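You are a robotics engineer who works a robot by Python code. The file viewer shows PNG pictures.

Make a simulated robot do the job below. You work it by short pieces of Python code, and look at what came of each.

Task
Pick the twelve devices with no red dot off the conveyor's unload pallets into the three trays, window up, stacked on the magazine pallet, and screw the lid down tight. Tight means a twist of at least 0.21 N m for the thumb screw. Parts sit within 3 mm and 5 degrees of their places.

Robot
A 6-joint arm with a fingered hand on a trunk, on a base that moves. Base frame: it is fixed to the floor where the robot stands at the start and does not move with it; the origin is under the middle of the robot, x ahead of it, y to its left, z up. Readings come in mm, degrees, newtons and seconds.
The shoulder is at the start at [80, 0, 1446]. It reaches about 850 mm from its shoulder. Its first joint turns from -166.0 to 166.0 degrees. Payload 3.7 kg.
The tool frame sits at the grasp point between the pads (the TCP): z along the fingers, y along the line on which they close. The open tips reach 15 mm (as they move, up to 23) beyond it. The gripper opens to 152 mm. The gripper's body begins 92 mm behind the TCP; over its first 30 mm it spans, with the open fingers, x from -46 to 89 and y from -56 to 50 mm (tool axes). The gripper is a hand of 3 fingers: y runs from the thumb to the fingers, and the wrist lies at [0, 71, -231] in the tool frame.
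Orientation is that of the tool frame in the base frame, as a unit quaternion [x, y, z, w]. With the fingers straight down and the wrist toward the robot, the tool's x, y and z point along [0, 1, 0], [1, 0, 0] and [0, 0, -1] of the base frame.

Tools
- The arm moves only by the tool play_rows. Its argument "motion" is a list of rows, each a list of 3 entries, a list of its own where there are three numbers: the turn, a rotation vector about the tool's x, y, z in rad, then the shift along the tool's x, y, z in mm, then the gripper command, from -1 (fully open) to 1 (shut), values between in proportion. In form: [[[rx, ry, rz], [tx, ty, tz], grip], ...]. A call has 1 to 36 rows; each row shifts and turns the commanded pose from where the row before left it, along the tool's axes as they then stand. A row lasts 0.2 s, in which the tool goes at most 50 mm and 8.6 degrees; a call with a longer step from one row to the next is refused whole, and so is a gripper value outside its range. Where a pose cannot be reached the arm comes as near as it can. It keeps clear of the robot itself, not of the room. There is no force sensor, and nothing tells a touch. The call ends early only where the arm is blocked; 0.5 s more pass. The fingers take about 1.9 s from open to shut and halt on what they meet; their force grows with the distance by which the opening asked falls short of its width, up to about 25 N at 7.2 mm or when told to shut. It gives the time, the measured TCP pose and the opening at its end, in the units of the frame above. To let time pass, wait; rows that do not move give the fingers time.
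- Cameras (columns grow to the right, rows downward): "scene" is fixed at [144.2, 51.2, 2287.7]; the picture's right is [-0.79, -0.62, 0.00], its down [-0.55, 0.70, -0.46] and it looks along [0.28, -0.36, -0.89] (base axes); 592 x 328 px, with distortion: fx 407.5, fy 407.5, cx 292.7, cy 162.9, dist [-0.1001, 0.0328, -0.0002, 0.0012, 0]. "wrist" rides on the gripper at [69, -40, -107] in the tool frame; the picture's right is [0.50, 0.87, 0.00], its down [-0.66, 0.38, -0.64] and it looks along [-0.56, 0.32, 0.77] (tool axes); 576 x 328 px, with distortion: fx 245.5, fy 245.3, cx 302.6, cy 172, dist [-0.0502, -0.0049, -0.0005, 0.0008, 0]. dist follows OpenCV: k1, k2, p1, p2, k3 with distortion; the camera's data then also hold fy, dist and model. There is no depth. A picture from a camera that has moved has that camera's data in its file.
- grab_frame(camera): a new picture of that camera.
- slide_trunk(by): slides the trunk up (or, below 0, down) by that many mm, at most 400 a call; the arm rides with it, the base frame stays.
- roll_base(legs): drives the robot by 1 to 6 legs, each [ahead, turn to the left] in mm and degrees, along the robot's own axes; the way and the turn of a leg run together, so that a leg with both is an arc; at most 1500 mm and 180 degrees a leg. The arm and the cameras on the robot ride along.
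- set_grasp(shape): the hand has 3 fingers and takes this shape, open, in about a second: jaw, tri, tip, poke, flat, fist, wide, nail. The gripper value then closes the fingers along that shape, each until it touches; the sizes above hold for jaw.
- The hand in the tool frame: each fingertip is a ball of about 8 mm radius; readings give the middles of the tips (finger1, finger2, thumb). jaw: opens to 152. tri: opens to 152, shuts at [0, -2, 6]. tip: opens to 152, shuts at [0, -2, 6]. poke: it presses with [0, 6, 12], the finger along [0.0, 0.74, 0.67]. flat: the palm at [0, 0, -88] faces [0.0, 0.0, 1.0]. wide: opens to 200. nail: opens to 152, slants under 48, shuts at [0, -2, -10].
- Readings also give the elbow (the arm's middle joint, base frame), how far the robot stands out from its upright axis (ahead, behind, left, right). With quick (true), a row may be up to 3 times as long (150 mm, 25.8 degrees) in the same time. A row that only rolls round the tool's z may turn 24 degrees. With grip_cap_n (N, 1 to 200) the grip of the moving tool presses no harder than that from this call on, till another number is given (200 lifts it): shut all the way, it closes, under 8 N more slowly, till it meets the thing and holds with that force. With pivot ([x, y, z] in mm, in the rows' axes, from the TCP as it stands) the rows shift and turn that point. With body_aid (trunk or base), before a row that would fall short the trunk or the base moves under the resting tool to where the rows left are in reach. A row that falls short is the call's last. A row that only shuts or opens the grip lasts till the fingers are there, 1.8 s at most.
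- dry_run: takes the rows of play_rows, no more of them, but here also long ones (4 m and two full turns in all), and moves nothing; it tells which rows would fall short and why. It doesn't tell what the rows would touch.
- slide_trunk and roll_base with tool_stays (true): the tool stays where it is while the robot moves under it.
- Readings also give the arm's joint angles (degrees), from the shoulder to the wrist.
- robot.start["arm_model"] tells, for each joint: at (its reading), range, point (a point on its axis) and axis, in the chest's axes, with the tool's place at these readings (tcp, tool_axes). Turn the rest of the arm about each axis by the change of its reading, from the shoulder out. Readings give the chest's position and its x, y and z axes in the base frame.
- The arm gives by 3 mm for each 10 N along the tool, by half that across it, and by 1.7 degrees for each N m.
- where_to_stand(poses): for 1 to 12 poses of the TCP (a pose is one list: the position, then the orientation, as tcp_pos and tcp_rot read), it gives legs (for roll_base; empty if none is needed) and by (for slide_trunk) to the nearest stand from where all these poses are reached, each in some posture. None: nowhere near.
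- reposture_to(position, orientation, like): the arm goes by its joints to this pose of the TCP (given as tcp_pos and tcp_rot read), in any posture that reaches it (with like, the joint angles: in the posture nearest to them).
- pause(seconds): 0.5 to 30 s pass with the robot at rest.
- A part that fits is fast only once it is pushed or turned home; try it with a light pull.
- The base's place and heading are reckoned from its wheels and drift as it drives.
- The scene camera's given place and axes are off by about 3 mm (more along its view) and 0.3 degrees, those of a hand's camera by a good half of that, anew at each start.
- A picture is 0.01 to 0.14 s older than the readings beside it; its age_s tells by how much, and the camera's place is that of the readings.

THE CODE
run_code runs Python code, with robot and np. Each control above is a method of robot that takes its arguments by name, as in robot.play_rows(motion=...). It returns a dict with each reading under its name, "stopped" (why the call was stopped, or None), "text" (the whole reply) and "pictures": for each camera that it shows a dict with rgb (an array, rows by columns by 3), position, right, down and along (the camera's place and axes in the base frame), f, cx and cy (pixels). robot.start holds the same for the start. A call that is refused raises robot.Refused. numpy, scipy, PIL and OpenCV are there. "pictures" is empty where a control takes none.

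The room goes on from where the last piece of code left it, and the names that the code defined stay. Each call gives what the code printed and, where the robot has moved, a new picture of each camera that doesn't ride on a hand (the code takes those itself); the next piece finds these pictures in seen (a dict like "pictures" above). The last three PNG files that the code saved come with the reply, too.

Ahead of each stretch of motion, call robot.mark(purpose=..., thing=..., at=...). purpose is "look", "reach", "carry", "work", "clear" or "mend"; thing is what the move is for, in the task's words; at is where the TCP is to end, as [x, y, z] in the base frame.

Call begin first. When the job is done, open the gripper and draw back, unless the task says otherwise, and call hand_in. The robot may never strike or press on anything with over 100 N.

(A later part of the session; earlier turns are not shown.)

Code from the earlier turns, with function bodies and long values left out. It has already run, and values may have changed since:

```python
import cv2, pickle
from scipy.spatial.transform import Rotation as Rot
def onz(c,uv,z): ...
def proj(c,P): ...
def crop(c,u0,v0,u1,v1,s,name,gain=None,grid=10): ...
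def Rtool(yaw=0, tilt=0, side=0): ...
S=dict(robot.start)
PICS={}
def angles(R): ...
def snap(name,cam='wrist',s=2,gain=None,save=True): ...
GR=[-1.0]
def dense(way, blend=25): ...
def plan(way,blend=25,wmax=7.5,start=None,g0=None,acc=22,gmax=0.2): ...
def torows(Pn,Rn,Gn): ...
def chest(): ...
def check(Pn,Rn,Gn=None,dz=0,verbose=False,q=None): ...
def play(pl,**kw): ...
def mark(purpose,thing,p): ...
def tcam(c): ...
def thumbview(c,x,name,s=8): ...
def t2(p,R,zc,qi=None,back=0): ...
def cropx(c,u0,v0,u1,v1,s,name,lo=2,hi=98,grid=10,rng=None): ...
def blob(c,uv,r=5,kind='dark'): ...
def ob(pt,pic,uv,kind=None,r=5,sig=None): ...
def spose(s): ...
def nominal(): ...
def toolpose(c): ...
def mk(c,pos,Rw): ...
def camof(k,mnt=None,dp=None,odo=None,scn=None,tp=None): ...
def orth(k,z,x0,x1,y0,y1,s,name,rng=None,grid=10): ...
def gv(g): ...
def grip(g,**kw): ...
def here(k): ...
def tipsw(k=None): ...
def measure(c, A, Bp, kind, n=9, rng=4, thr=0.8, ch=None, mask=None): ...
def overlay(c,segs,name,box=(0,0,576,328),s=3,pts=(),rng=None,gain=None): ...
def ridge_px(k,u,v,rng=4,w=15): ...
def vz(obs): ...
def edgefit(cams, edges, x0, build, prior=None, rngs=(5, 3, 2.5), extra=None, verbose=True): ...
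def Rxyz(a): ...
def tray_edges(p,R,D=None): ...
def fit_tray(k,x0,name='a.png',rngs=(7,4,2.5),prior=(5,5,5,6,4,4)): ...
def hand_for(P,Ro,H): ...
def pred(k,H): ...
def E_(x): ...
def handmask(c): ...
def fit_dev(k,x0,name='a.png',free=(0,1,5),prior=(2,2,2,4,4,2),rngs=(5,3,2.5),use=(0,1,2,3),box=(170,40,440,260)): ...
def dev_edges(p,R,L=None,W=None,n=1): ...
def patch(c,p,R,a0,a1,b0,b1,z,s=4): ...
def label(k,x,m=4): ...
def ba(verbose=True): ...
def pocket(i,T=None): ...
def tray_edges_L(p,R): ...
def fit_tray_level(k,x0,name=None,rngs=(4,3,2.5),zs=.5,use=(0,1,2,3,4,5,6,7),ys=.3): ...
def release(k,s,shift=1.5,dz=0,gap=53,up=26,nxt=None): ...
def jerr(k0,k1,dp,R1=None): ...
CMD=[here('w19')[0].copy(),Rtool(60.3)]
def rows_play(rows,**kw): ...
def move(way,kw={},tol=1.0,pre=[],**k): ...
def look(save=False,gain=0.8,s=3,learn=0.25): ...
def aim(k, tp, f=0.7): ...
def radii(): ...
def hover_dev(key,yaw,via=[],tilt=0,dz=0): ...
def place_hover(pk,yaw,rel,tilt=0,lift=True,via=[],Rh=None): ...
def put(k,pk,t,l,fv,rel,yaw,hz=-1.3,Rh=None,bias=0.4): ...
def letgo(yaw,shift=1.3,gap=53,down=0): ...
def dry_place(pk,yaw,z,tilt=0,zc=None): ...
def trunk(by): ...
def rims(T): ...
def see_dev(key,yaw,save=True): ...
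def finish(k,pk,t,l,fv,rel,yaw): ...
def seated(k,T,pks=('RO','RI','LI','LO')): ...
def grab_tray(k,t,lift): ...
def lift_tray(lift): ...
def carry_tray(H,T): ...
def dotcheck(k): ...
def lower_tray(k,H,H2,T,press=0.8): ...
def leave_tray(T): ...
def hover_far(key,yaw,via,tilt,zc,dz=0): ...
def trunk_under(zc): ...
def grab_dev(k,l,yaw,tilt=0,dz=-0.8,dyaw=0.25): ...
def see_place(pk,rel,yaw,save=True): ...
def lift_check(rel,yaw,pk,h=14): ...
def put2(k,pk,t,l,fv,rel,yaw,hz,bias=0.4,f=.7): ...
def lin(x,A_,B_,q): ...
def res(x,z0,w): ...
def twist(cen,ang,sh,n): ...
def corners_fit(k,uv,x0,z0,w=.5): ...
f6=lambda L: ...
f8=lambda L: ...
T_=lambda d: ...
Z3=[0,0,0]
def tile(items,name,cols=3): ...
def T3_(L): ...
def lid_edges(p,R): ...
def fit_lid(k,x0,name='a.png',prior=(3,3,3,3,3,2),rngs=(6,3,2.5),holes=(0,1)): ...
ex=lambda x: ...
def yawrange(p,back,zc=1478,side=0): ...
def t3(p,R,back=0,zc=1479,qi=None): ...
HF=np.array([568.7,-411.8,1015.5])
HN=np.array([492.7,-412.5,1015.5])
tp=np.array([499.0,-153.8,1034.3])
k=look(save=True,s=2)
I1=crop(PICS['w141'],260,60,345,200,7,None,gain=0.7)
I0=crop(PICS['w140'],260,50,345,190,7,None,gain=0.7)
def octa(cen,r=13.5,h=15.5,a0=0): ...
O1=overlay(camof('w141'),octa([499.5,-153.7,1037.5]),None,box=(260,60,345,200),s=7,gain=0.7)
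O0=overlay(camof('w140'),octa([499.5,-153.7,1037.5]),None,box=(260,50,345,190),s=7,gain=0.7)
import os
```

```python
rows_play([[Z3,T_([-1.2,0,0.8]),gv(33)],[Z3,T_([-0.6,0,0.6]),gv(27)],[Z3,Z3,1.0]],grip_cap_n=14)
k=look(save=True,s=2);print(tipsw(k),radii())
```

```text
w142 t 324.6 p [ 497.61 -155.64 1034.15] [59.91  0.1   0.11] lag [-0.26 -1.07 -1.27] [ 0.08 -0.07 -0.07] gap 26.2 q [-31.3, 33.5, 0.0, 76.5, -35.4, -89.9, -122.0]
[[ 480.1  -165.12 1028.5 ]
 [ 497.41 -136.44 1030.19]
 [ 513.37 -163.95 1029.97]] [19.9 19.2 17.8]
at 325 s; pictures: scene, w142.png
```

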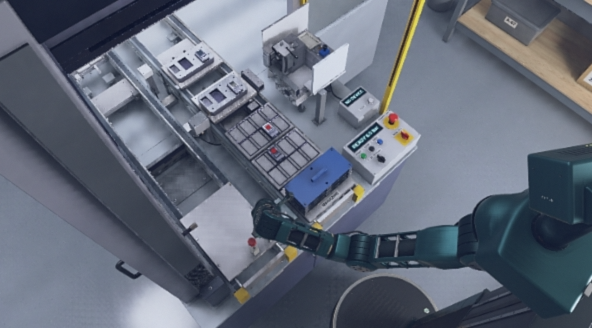

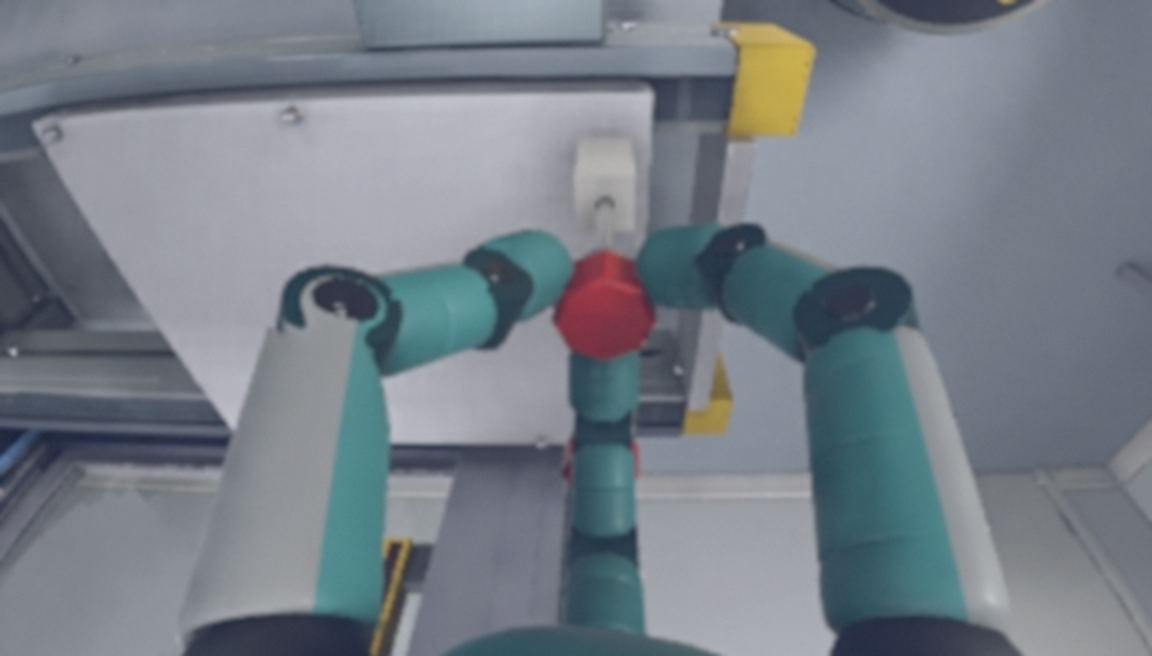

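```python
p0=CMD[0].copy()
tp=np.array([HF[0],HF[1],1142.])
mark('carry','thumb screw',[HF[0],HF[1],1046])
way=[(p0+[0,0,25],Rtool(60),1.0,14),(p0+[0,0,65],Rtool(60),1.0,22,5),(np.array([p0[0]+8,p0[1]-25,1150]),Rtool(60),1.0,36,30),(np.array([HF[0],HF[1]+10,1152]),Rtool(66),1.0,40,12),(tp,Rtool(66),1.0,14)]
pl=plan(way,start=(CMD[0],CMD[1]));e,Q=check(*pl,verbose=True)
```

```text
[ 498. -155. 1035.] [ -31.   34.    0.   77.  -35.  -90. -122.] 0.0 elb [ 223. -265. 1209.]
[ 498. -155. 1047.] [ -31.   34.    0.   78.  -35.  -92. -123.] 0.0 elb [ 225. -263. 1211.]
[ 498. -155. 1061.] [ -31.   35.    0.   80.  -35.  -94. -125.] 0.0 elb [ 228. -261. 1214.]
[ 498. -155. 1081.] [ -31.   36.    0.   82.  -36.  -97. -127.] 0.0 elb [ 232. -258. 1218.]
[ 498. -156. 1102.] [ -31.   37.    0.   85.  -36. -100. -129.] 0.0 elb [ 238. -256. 1224.]
[ 503. -170. 1130.] [ -29.   39.    0.   88.  -36. -103. -134.] 0.0 elb [ 247. -258. 1231.]
[ 511. -199. 1150.] [ -26.   40.    0.   92.  -34. -105. -139.] 0.0 elb [ 257. -269. 1233.]
[ 522. -236. 1151.] [ -21.   38.    0.   94.  -32. -104. -143.] 0.0 elb [ 262. -290. 1229.]
[ 532. -273. 1151.] [ -16.   38.    0.   96.  -28. -102. -148.] 0.0 elb [ 267. -310. 1226.]
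[ 543. -310. 1151.] [ -11.   38.    0.   96.  -25. -100. -152.] 0.0 elb [ 273. -330. 1226.]
[ 553. -348. 1152.] [  -6.   38.    0.   96.  -22.  -98. -156.] 0.0 elb [ 278. -350. 1227.]
[ 564. -384. 1152.] [  -1.   39.    0.   94.  -18.  -96. -159.] 0.0 elb [ 284. -370. 1230.]
[ 569. -404. 1150.] [   1.   39.    0.   93.  -16.  -95. -161.] 0.0 elb [ 286. -381. 1232.]
[ 569. -412. 1142.] [   2.   38.    0.   92.  -15.  -93. -162.] 0.0 elb [ 283. -385. 1229.]
rows 13 ik err 0.0 qmin [ -31.   34.    0.   77.  -36. -105. -162.] qmax [   2.   40.    0.   96.  -15.  -90. -122.] elbow zmin [ 223. -265. 1209.]
at 325 s; pictures: none, as the robot has not moved
```

```python
for z in (1142,1090,1045):
    print(z,yawrange([HF[0],HF[1],z],0,zc=1474.1),yawrange([HN[0],HN[1],z],0,zc=1474.1))
for yw in range(90,-40,-15): print(yw,t3([HF[0],HF[1],1045],Rtool(yw),zc=1474.1),t3([HN[0],HN[1],1045],Rtool(yw),zc=1474.1))
print(robot.start['arm_model'])
```

```text
1142 [(75, [4, 38, 93, -9, -92, -169]), (0, [-2, 49, 70, -45, -115, -106])] [(75, [4, 28, 114, -9, -102, -171]), (25, [-2, 33, 103, -41, -114, -135])]
1090 [(75, [4, 34, 89, -9, -84, -168]), (-15, [-2, 50, 56, -42, -115, -86])] [(75, [4, 22, 109, -9, -93, -170]), (10, [-3, 31, 94, -44, -114, -117])]
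1045 [(80, [4, 31, 84, -6, -75, -172]), (-40, [0, 61, 23, -30, -111, -51])] [(75, [4, 19, 104, -9, -84, -168]), (0, [-3, 30, 85, -44, -113, -103])]
90 [   3   30   84   -6  -74 -172] e33 [   3   18  105   -6  -82 -172] e36
75 [   4   31   84   -9  -76 -167] e0 [   4   19  104   -9  -84 -168] e0
60 [   2   32   82  -20  -79 -151] e0 [   1   20  103  -20  -87 -154] e0
45 [   0   34   78  -29  -83 -136] e0 [  -1   22  100  -29  -92 -140] e0
30 [  -1   37   72  -35  -89 -122] e0 [  -2   24   96  -36  -98 -127] e0
15 [  -2   40   66  -40  -96 -108] e0 [  -3   27   91  -41 -105 -115] e0
0 [  -2   45   58  -41 -102  -94] e0 [  -3   30   85  -44 -113 -103] e0
-15 [  -2   49   48  -40 -108  -79] e0 [  -2   32   79  -44 -115  -90] e21
-30 [  -1   55   36  -35 -111  -63] e0 [   0   38   63  -39 -115  -76] e49
{'at': [77.71, 24.91, 0.0, 87.36, -43.7, -114.64, -95.85], 'range': [[-164.0, 164.0], [-66.0, 124.0], [0.0, 0.0], [2.0, 147.0], [-164.0, 164.0], [-115.0, 55.0], [-172.0, 172.0]], 'point': [[80.0, 0.2, 98.3], [80.0, 0.2, 0.1], [89.2, -41.9, -92.8], [117.4, -171.4, -294.7], [136.7, -260.1, -295.4], [171.8, -421.0, -227.9], [126.8, -421.0, -281.6]], 'axis': [[0.0, -0.0001, -1.0], [-0.9771, -0.2129, 0.0001], [0.0, 0.0, 0.0], [-0.9771, -0.2129, 0.0001], [0.197, -0.9041, 0.3791], [-0.7622, 0.102, 0.6393], [-0.6427, -0.0002, -0.7661]], 'slides': [False, False, False, False, False, False, False], 'tcp': [101.1, -421.0, -458.5], 'tool_axes': [[0.0, 1.0, -0.0002], [1.0, 0.0, 0.0002], [0.0002, -0.0002, -1.0]]}
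at 325 s; pictures: none, as the robot has not moved
```

```python
move(way)
k=look(save=True,s=2);print(tipsw(k),radii())
c=PICS[k];crop(c,262,60,342,190,8,'a.png',gain=0.7)
print(proj(camof(k),[HF,HN]))
```

```text
rows 13 ik err 0.0 qmin [ -31.   34.    0.   77.  -36. -105. -162.] qmax [   2.   40.    0.   96.  -15.  -90. -122.] elbow zmin [ 223. -265. 1209.]
w143 t 327.7 p [ 569.8  -411.4  1140.85] [66.07  0.05 -0.11] lag [ 1.1   0.4  -1.15] [-0.11 -0.05  0.07] gap 26.2 q [2.3, 38.5, 0.0, 91.9, -15.6, -92.8, -161.6]
[[ 555.46 -422.77 1135.86]
 [ 567.54 -392.35 1136.81]
 [ 586.71 -418.91 1134.98]] [18.3 19.2 18.5]
[[303.18  76.15]
 [382.34  84.15]]
at 328 s; pictures: scene, w143.png, a.png
```

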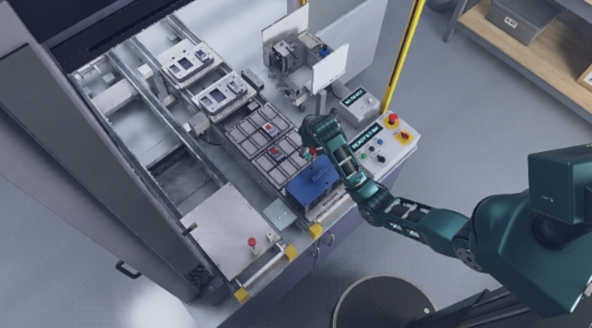

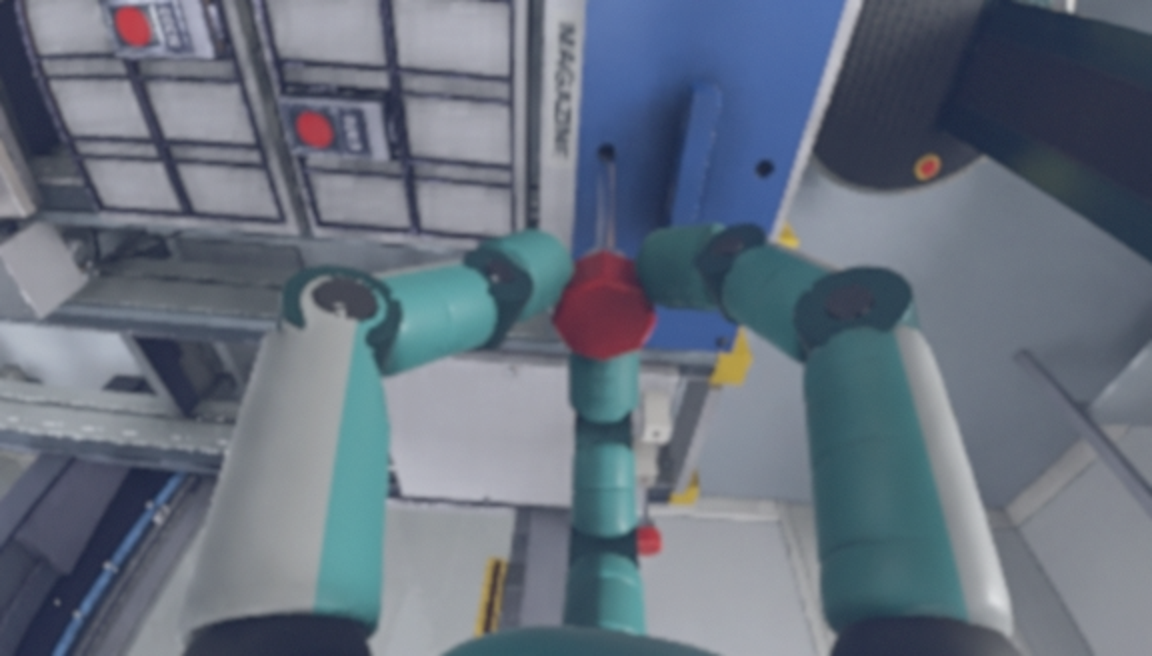

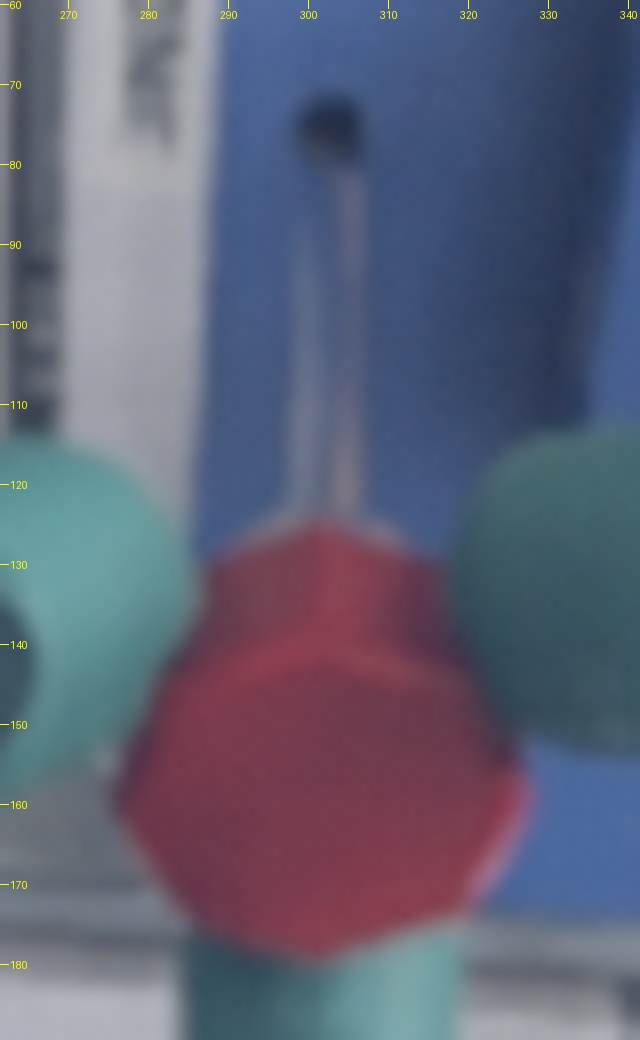

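```python
c=camof(k);p,R=here(k)
def ring(cen,r,n=16,ax=None):
    V=[np.array(cen)+[r*np.cos(2*np.pi*i/n),r*np.sin(2*np.pi*i/n),0] for i in range(n+1)]
    return [(V[i],V[i+1]) for i in range(n)]
for L in (105,110,113,116,120):
    t=p+R@[0,0,L];dcam=np.array(c['position'])-t;dcam[2]=0;dcam/=np.linalg.norm(dcam)
    print(L,t,proj(c,t),proj(c,t+3*dcam))
hn=blob(PICS[k],(382,84),9,'dark');print(hn,onz(c,hn,1015.5))
I1=cropx(PICS[k],285,62,321,130,14,None,rng=(30,150),grid=5)
I2=overlay(c,ring(HF,4.25)+ring(p+R@[0,0,113],3)+ring(p+R@[0,0,60],3),None,box=(285,62,321,130),s=14,rng=(30,150))
tile([I1,I2],'a.png',cols=2)
snap('s8','scene',save=False);cs=camof('s8');print(proj(cs,[HF,p+R@[0,0,113],p]))
crop(PICS['s8'],295,135,345,190,14,'b.png',gain=0.7)
```

```text
105 [ 569.89 -411.6  1035.85] [[301.82  84.16]] [[301.85  80.73]]
110 [ 569.89 -411.61 1030.85] [[301.83  82.09]] [[301.86  78.71]]
113 [ 569.9  -411.62 1027.85] [[301.84  80.88]] [[301.87  77.53]]
116 [ 569.9  -411.63 1024.85] [[301.85  79.7 ]] [[301.88  76.38]]
120 [ 569.9  -411.63 1020.85] [[301.86  78.17]] [[301.89  74.88]]
(np.float64(381.9120031444995), np.float64(83.81157568908759)) [ 493.2  -412.77 1015.5 ]
[[310.85 167.13]
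 [310.72 165.32]
 [312.07 149.3 ]]
at 328 s; pictures: a.png, b.png
```

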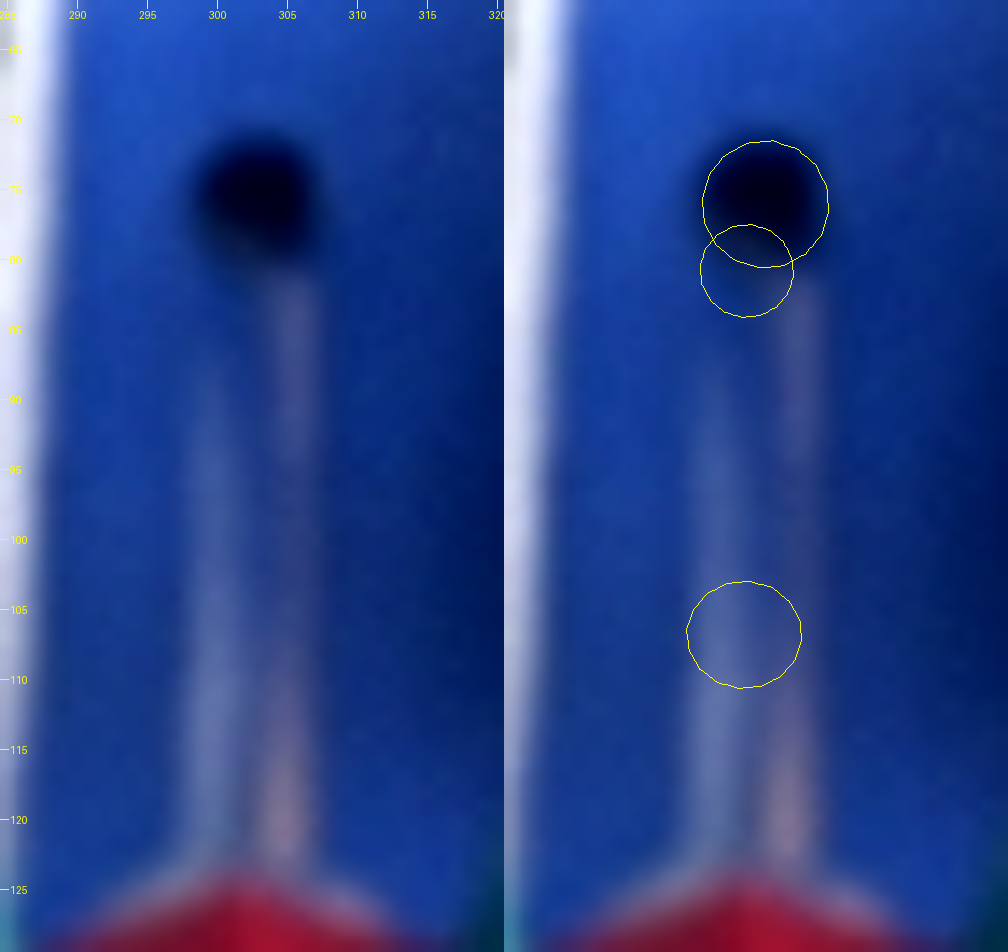

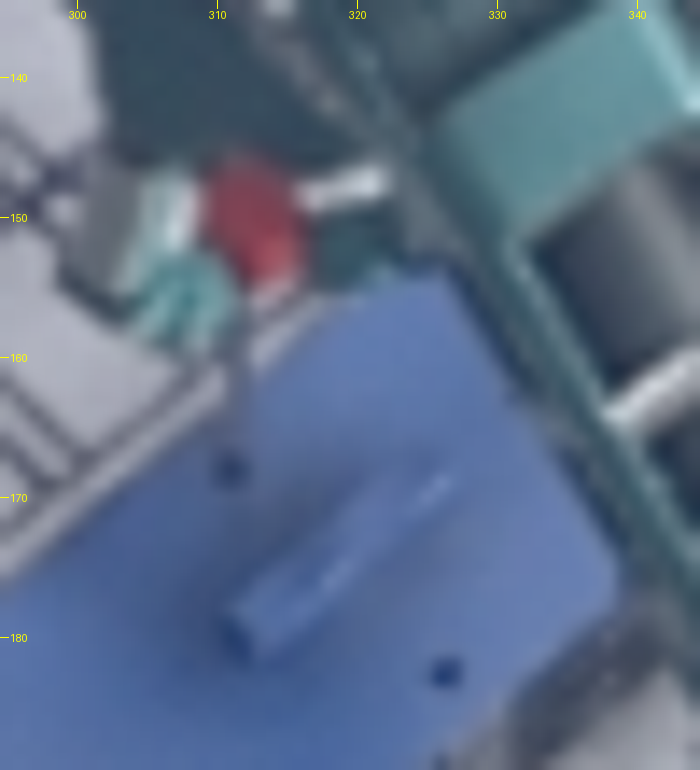

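```python
rows_play([[Z3,T_([-0.2,-0.1,-6]),1.0],[Z3,T_([0,0,-6]),1.0],[Z3,T_([0,0,-4]),1.0]])
k=look();print(tipsw(k),radii())
def shank(k,name='a.png',H=None,box=(280,62,326,190),L=113):
    c=camof(k);p,R=here(k);H=HF if H is None else H
    I1=cropx(PICS[k],*box,8,None,rng=(20,170),grid=5)
    I2=overlay(c,ring(H,4.25)+ring(p+R@[0,0,L],3),None,box=box,s=8,rng=(20,170))
    tile([I1,I2],name,cols=2)
shank(k)
```

```text
w144 t 328.8 p [ 570.   -412.7  1125.98] [66.07  0.04 -0.13] lag [ 1.22 -0.9   0.27] [-0.1  -0.03  0.06] gap 26.3 q [2.4, 37.1, 0.0, 90.9, -15.6, -90.5, -161.0]
[[ 555.66 -424.07 1121.  ]
 [ 567.73 -393.65 1121.94]
 [ 586.91 -420.21 1120.11]] [18.3 19.2 18.5]
at 329 s; pictures: scene, a.png
```

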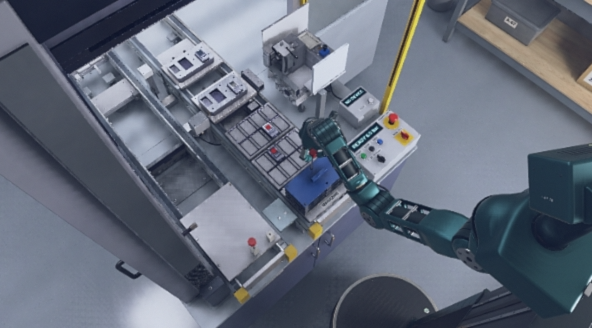

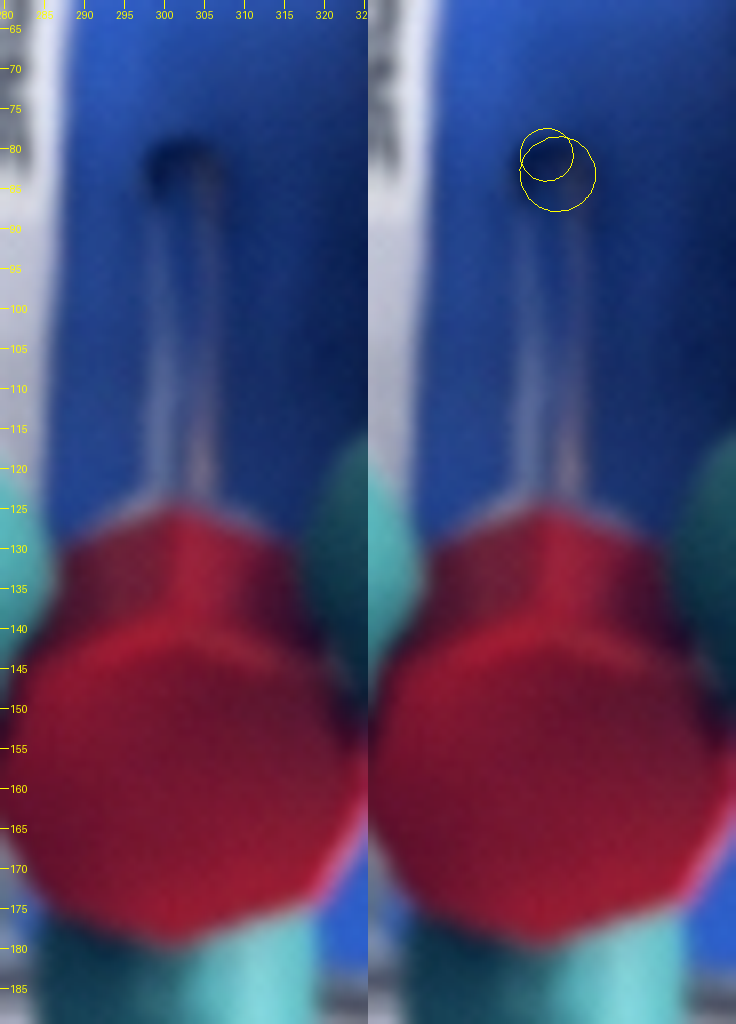

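```python
def knobc(k):
    im=PICS[k]['rgb'].astype(float)[100:215,255:350];m=np.clip((im[...,0]-np.maximum(im[...,1],im[...,2])-10)/20,0,1)
    V,U=np.mgrid[100:215,255:350];return np.round([(m*U).sum()/m.sum(),(m*V).sum()/m.sum(),m.sum()],1)
print([knobc(x) for x in ('w142','w143','w144')])
k0=knobc('w144')
def feed(dz,n,dxy=(0,0)):
    w=np.ones(n);w[0]=.7;w[-1]=.7;w/=w.sum()
    rows_play([[Z3,T_([dxy[0]*x,dxy[1]*x,-dz*x]),1.0] for x in w])
feed(22,4,(-0.7,0.8))
k=look(learn=0);print(knobc(k),radii());shank(k)
```

```text
[array([ 302.5,  154.3, 1949.1]), array([ 301.5,  154.7, 1705.6]), array([ 301.6,  154.9, 1690.1])]
w145 t 330.1 p [ 570.39 -411.35 1104.3 ] [66.09  0.05 -0.11] lag [ 2.01 -0.12  0.52] [-0.05 -0.03  0.06] gap 26.6 q [2.3, 35.2, 0.0, 89.0, -15.7, -87.0, -159.9]
[ 301.4  155.6 1680.5] [18.3 19.2 18.5]
at 330 s; pictures: scene, a.png
```

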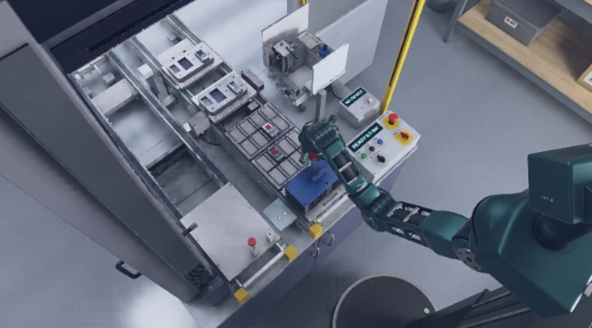

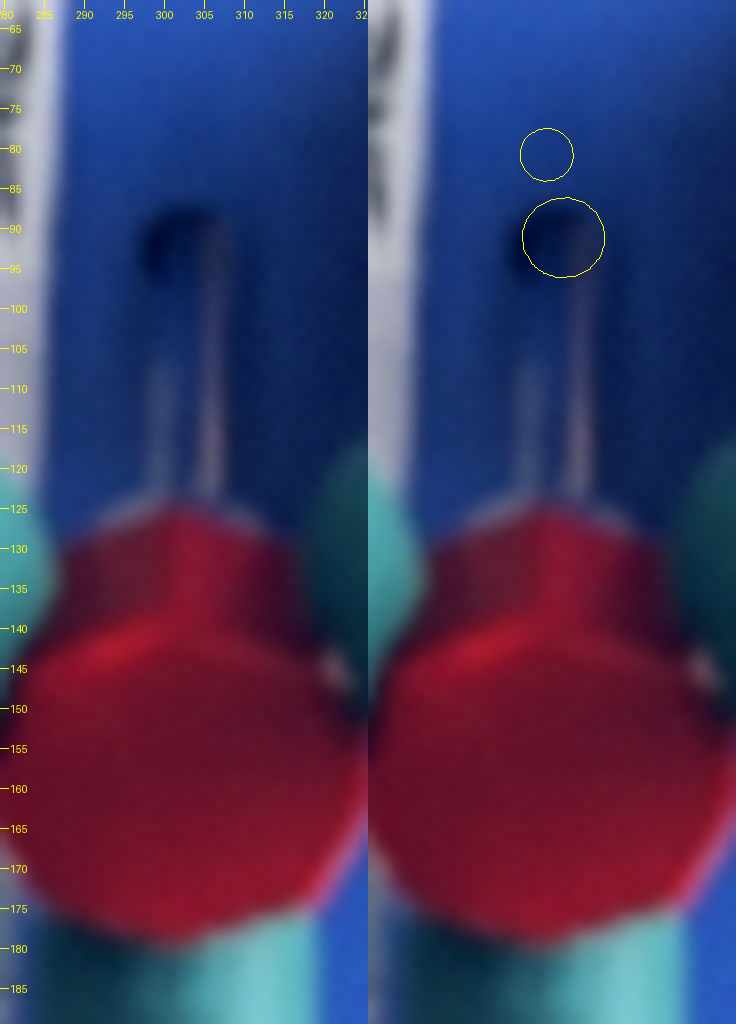

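```python
feed(28,5,(0,0))
k=look(learn=0);print(knobc(k),radii())
p,R=here(k)
if abs(knobc(k)[1]-155.5)<1.5 and p[2]-CMD[0][2]<2:
    feed(24,4,(0,0))
    k=look(learn=0);print(knobc(k),radii())
shank(k)
```

```text
w146 t 331.6 p [ 570.3  -411.77 1074.95] [66.08  0.14 -0.1 ] lag [ 1.92 -0.55 -0.83] [-0.04 -0.13  0.05] gap 26.5 q [2.3, 33.2, 0.0, 86.3, -15.8, -82.3, -158.6]
[ 302.   155.7 1689.8] [18.3 19.2 18.5]
w147 t 332.9 p [ 568.98 -410.85 1051.78] [66.07  0.08 -0.14] lag [ 0.6   0.38 -0.  ] [-0.08 -0.06  0.03] gap 26.5 q [2.2, 31.8, 0.0, 83.5, -16.1, -78.3, -157.4]
[ 302.1  156.5 1613.4] [18.3 19.2 18.1]
at 333 s; pictures: scene, a.png
```

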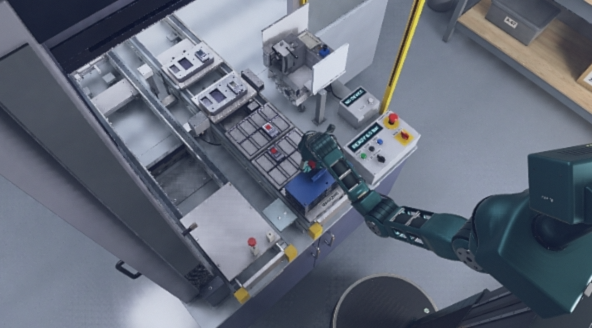

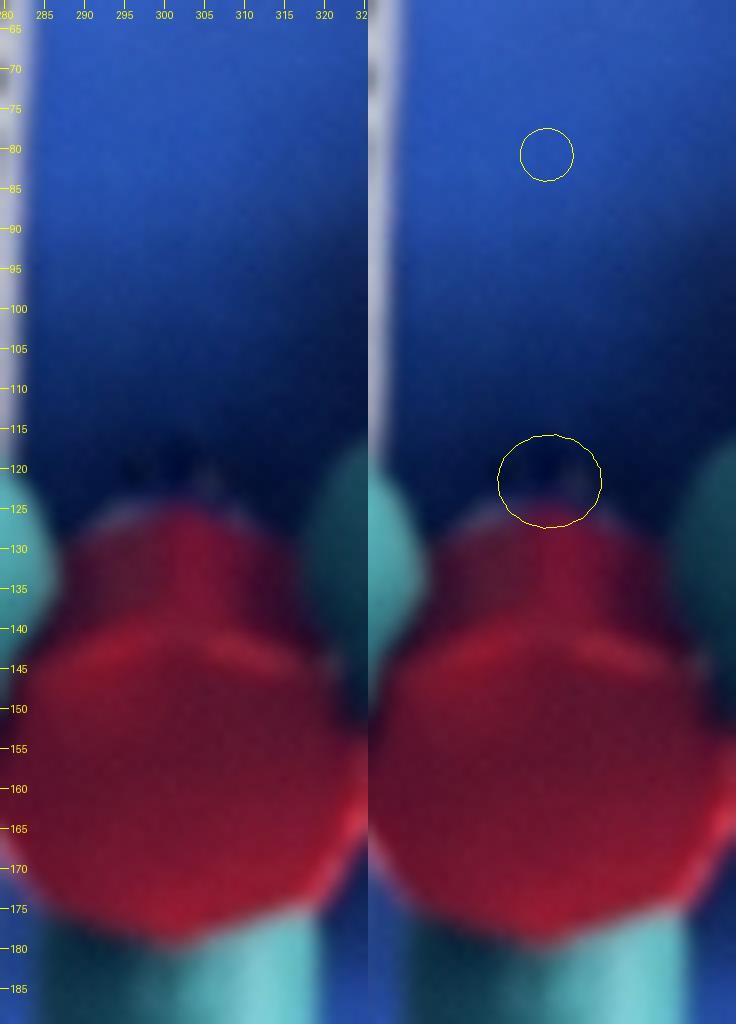

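```python
feed(8,3,(0.3,0))
k=look(learn=0,save=True,s=2);print(knobc(k),radii(),S['fingertips']);shank(k)
```

```text
w148 t 334.0 p [ 568.97 -412.23 1043.12] [66.06  0.15 -0.14] lag [ 0.29 -1.01 -0.66] [-0.09 -0.13  0.03] gap 26.1 q [2.3, 31.2, 0.0, 82.5, -16.1, -76.8, -157.0]
[ 303.8  157.7 1408.6] [17.5 17.8 17.2] [[15.3, 8.5, 3.6], [-15.6, 8.6, 3.6], [-0.3, -17.2, 4.3]]
at 334 s; pictures: scene, w148.png, a.png
```

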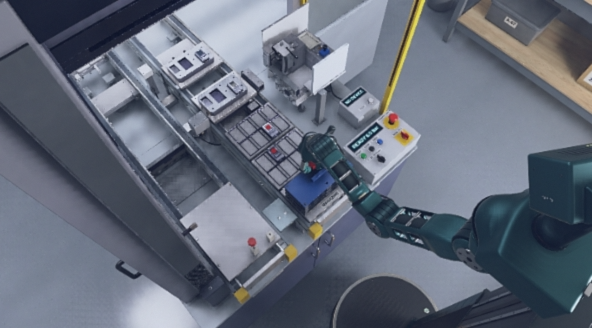

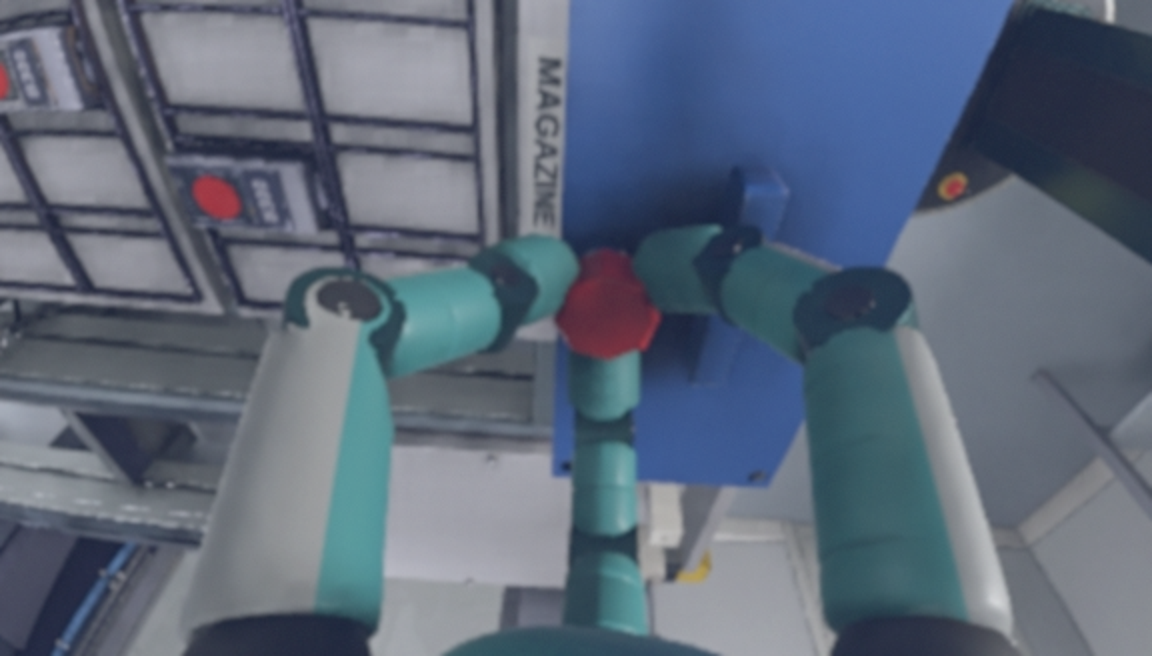

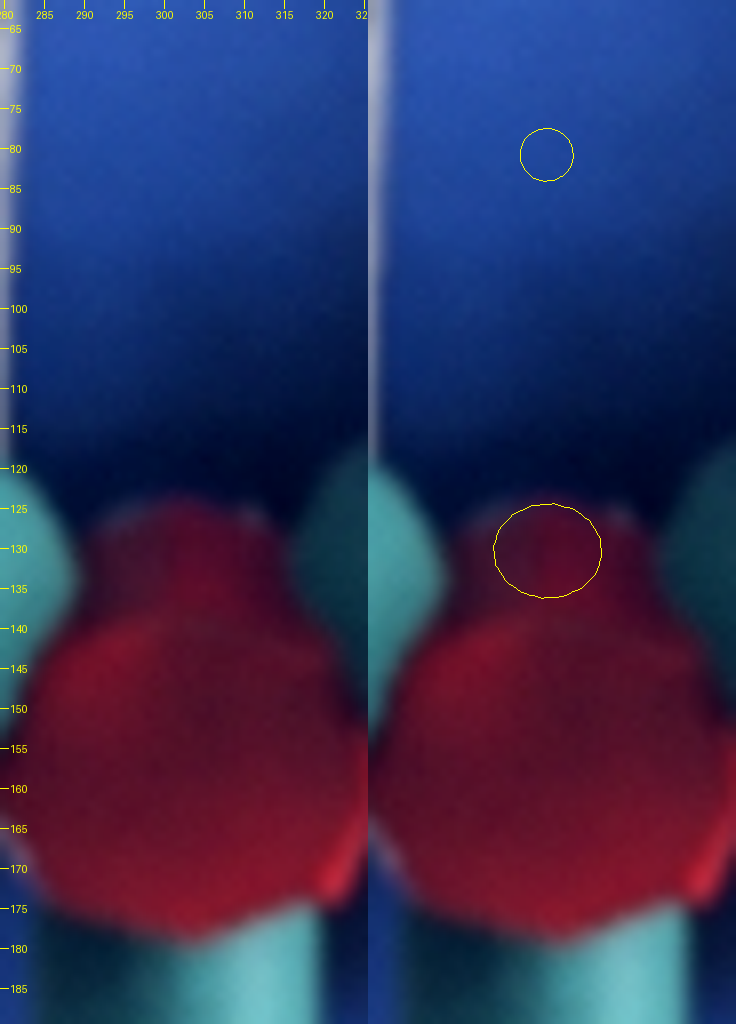

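```python
mark('work','thumb screw',[HF[0],HF[1],1043])
def roll(deg,n,g=None):
    # clockwise from above = positive roll about tool z (z points down)
    g=GR[0] if g is None else g
    w=np.ones(n);w[0]=.65;w[-1]=.65;w/=w.sum()
    return [[[0,0,float(np.radians(deg*x))],Z3,g] for x in w]
Rn=CMD[1]@Rot.from_rotvec([0,0,np.radians(78)]).as_matrix();print(angles(Rn))
rows_play(roll(78,7))
k=look(learn=0,save=True,s=2);print(knobc(k),radii(),S['fingertips']);shank(k)
```

```text
[-11.97   0.02  -0.05]
w149 t 336.0 p [ 569.77 -412.19 1043.87] [-12.06  -0.04  -0.14] lag [ 1.09 -0.96  0.09] [-0.09  0.06 -0.09] gap 24.1 q [-1.9, 48.4, 0.0, 49.4, -40.2, -106.8, -82.1]
[ 301.4  152.1 1936.8] [15.6 14.9 16.6] [[13.5, 7.8, 3.9], [-12.8, 7.7, 4.6], [0.7, -16.6, 3.5]]
at 336 s; pictures: scene, w149.png, a.png
```

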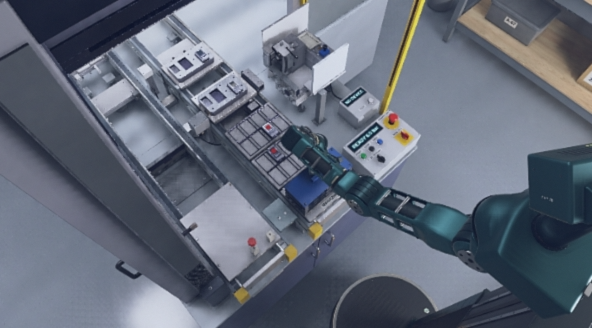

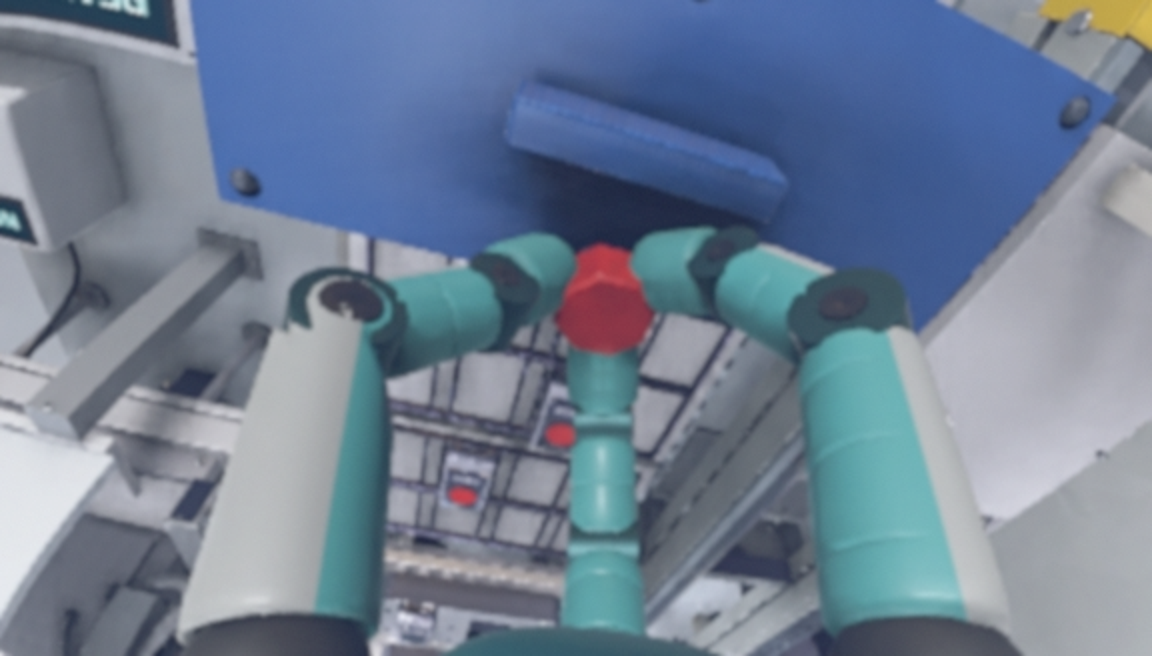

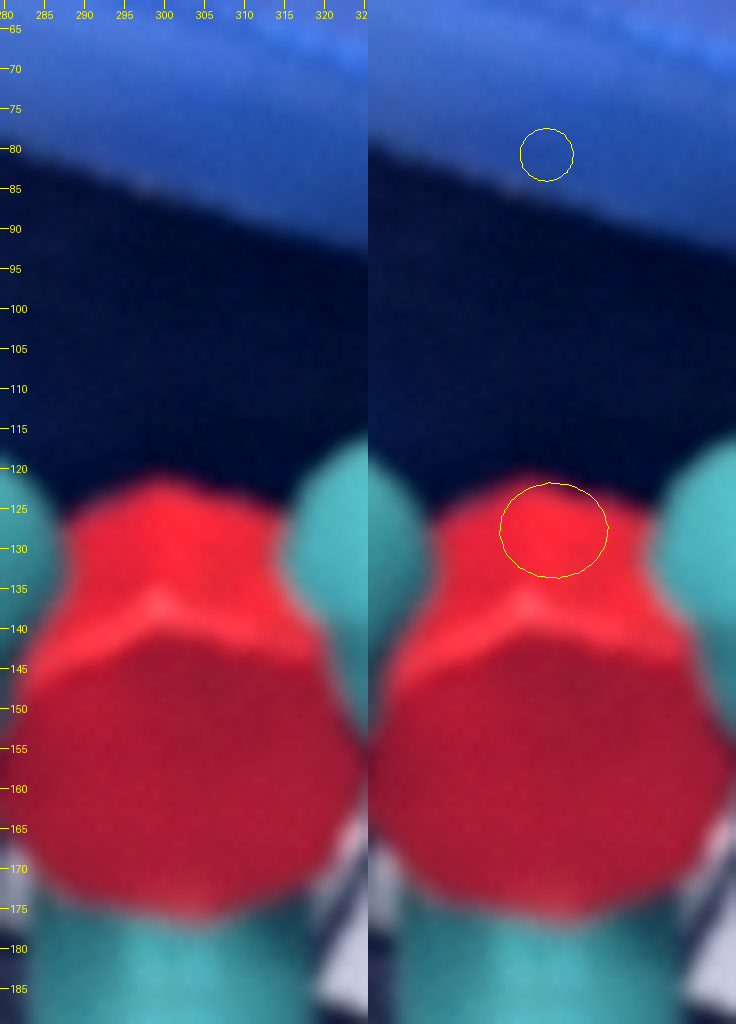

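```python
rows_play([[Z3,Z3,gv(35)]]+roll(-84,6,gv(35)))
k=look(learn=0,save=True,s=2);print(knobc(k),radii(),S['fingertips']);shank(k)
```

```text
w150 t 338.7 p [ 569.8  -411.17 1044.28] [72.43 -0.18 -0.04] lag [1.12 0.06 0.5 ] [0.02 0.2  0.39] gap 35.2 q [3.2, 31.2, 0.0, 82.8, -11.5, -75.9, -163.8]
[ 305.9  154.3 1666.8] [23.9 25.  25.6] [[20.7, 11.9, 5.5], [-21.5, 12.8, 5.4], [0.5, -25.6, 6.3]]
at 339 s; pictures: scene, w150.png, a.png
```

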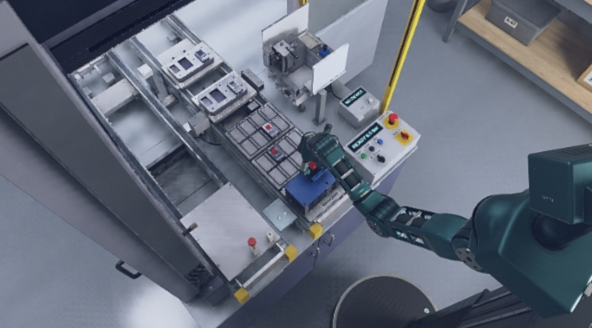

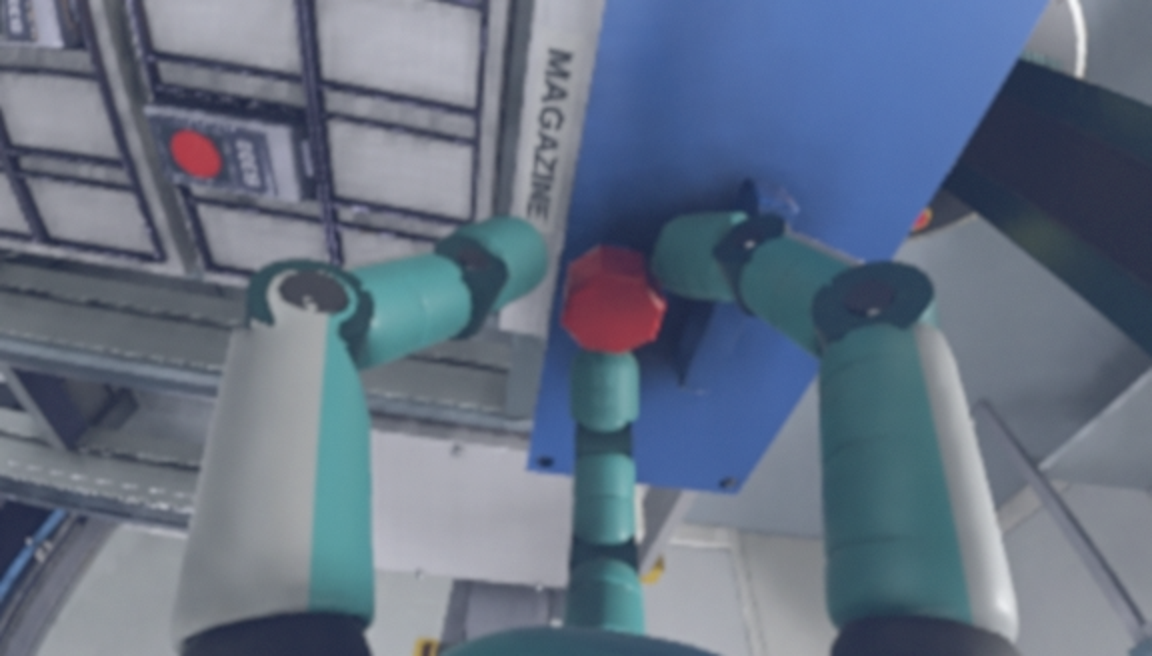

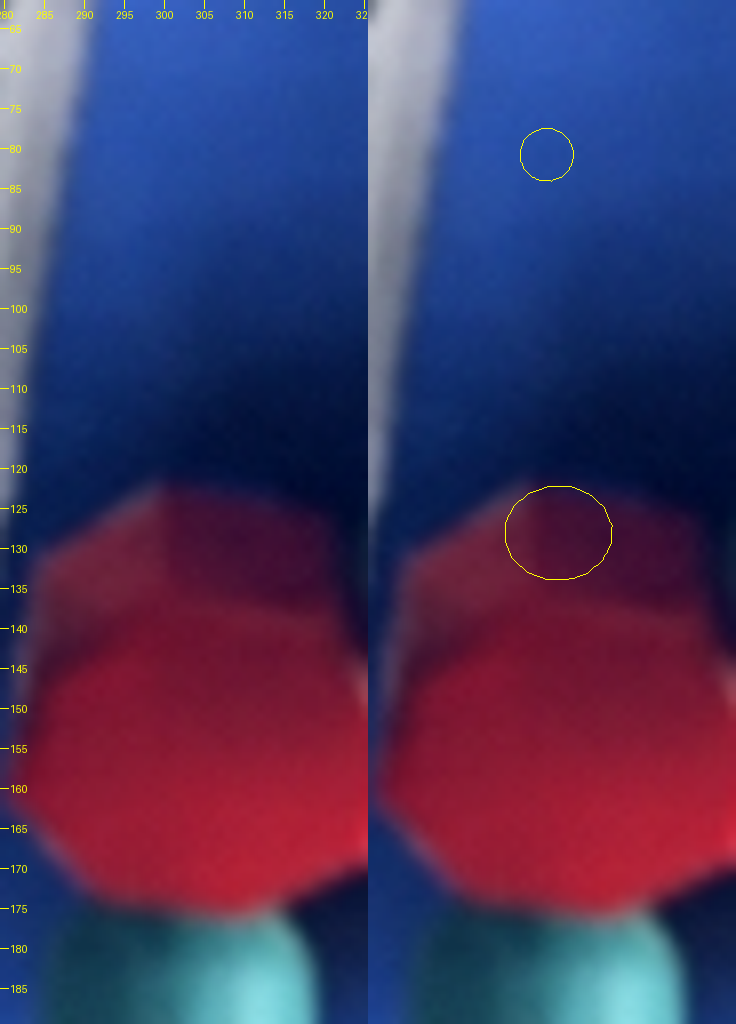

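```python
from scipy.optimize import least_squares
from scipy.spatial import ConvexHull
from scipy import ndimage as ndi
def kedge(k,box=(265,100,345,200)):
    u0,v0,u1,v1=box;im=PICS[k]['rgb'].astype(float)[v0:v1,u0:u1]
    im=(im/255)**2.2
    red=(im[...,0]-im[...,1])/(im[...,0]+im[...,1]+0.004)
    up=cv2.resize(red,None,fx=4,fy=4,interpolation=cv2.INTER_CUBIC)
    m=(up>0.33).astype(np.uint8);lab,n=ndi.label(m);m=ndi.binary_fill_holes(lab==lab[(157-v0)*4,(303-u0)*4]).astype(np.uint8)
    cs=max(cv2.findContours(m,cv2.RETR_EXTERNAL,cv2.CHAIN_APPROX_NONE)[0],key=len)[:,0,:].astype(float)
    return ((cs+.5)/4-.5+[u0,v0])[::4]
def kmodel(c,x,r,h):
    a=np.radians(x[3]+45*np.arange(8));V=np.c_[x[0]+r*np.cos(a),x[1]+r*np.sin(a),np.full(8,x[2])]
    uv=proj(c,np.r_[V,V-[0,0,h]]);return ConvexHull(uv).equations
def kfit(k,x0,r=13.5,h=15.5,fix=None,top=False,name=None,sig=None):
    c=camof(k);E=kedge(k)
    if top: E=E[E[:,1]>146]
    def f(x):
        eq=kmodel(c,x,r,h);d=(E@eq[:,:2].T+eq[:,2]).max(1)
        return d if fix is None else np.r_[d,(x[:2]-np.array(fix))*sig]
    best=min((least_squares(f,list(x0[:3])+[a],loss='soft_l1',f_scale=.4) for a in (0,11,22,34)),key=lambda s:s.cost)
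    x=best.x.copy();x[3]%=45
    I=overlay(c,octa(x[:3],r,h,x[3]),name,box=(268,112,340,190),s=6,pts=E,gain=.7)
    return x,np.sqrt(np.mean(best.fun**2)),I
Is=[]
for kk,x0 in (('w141',[500,-154,1037.5]),('w150',[568,-412,1046]),('w148',[568,-412,1046]),('w149',[568,-412,1046]),('w147',[568,-412,1055]),('w143',[568,-412,1144])):
    x,e,I=kfit(kk,x0,top=kk not in('w141','w150'));Is.append(I);print(kk,x,e,x[:3]-here(kk)[0])
tile(Is,'a.png',cols=3)
```

```text
w141 [ 500.58 -152.2  1035.47   43.95] 0.6513171931177386 [-0.21  2.3   2.66]
w150 [ 567.34 -410.99 1045.86   21.17] 1.4173732388420102 [-2.46  0.18  1.58]
w148 [ 567.43 -411.92 1046.89    9.66] 1.748031469628074 [-1.54  0.31  3.77]
w149 [ 573.32 -410.83 1041.73   23.67] 1.1084501135870068 [ 3.55  1.36 -2.14]
w147 [ 568.47 -411.14 1056.52    9.17] 1.6230890230537103 [-0.52 -0.29  4.74]
w143 [ 569.43 -409.77 1143.13   10.42] 1.1961653430299908 [-0.37  1.62  2.28]
at 339 s; pictures: a.png
```

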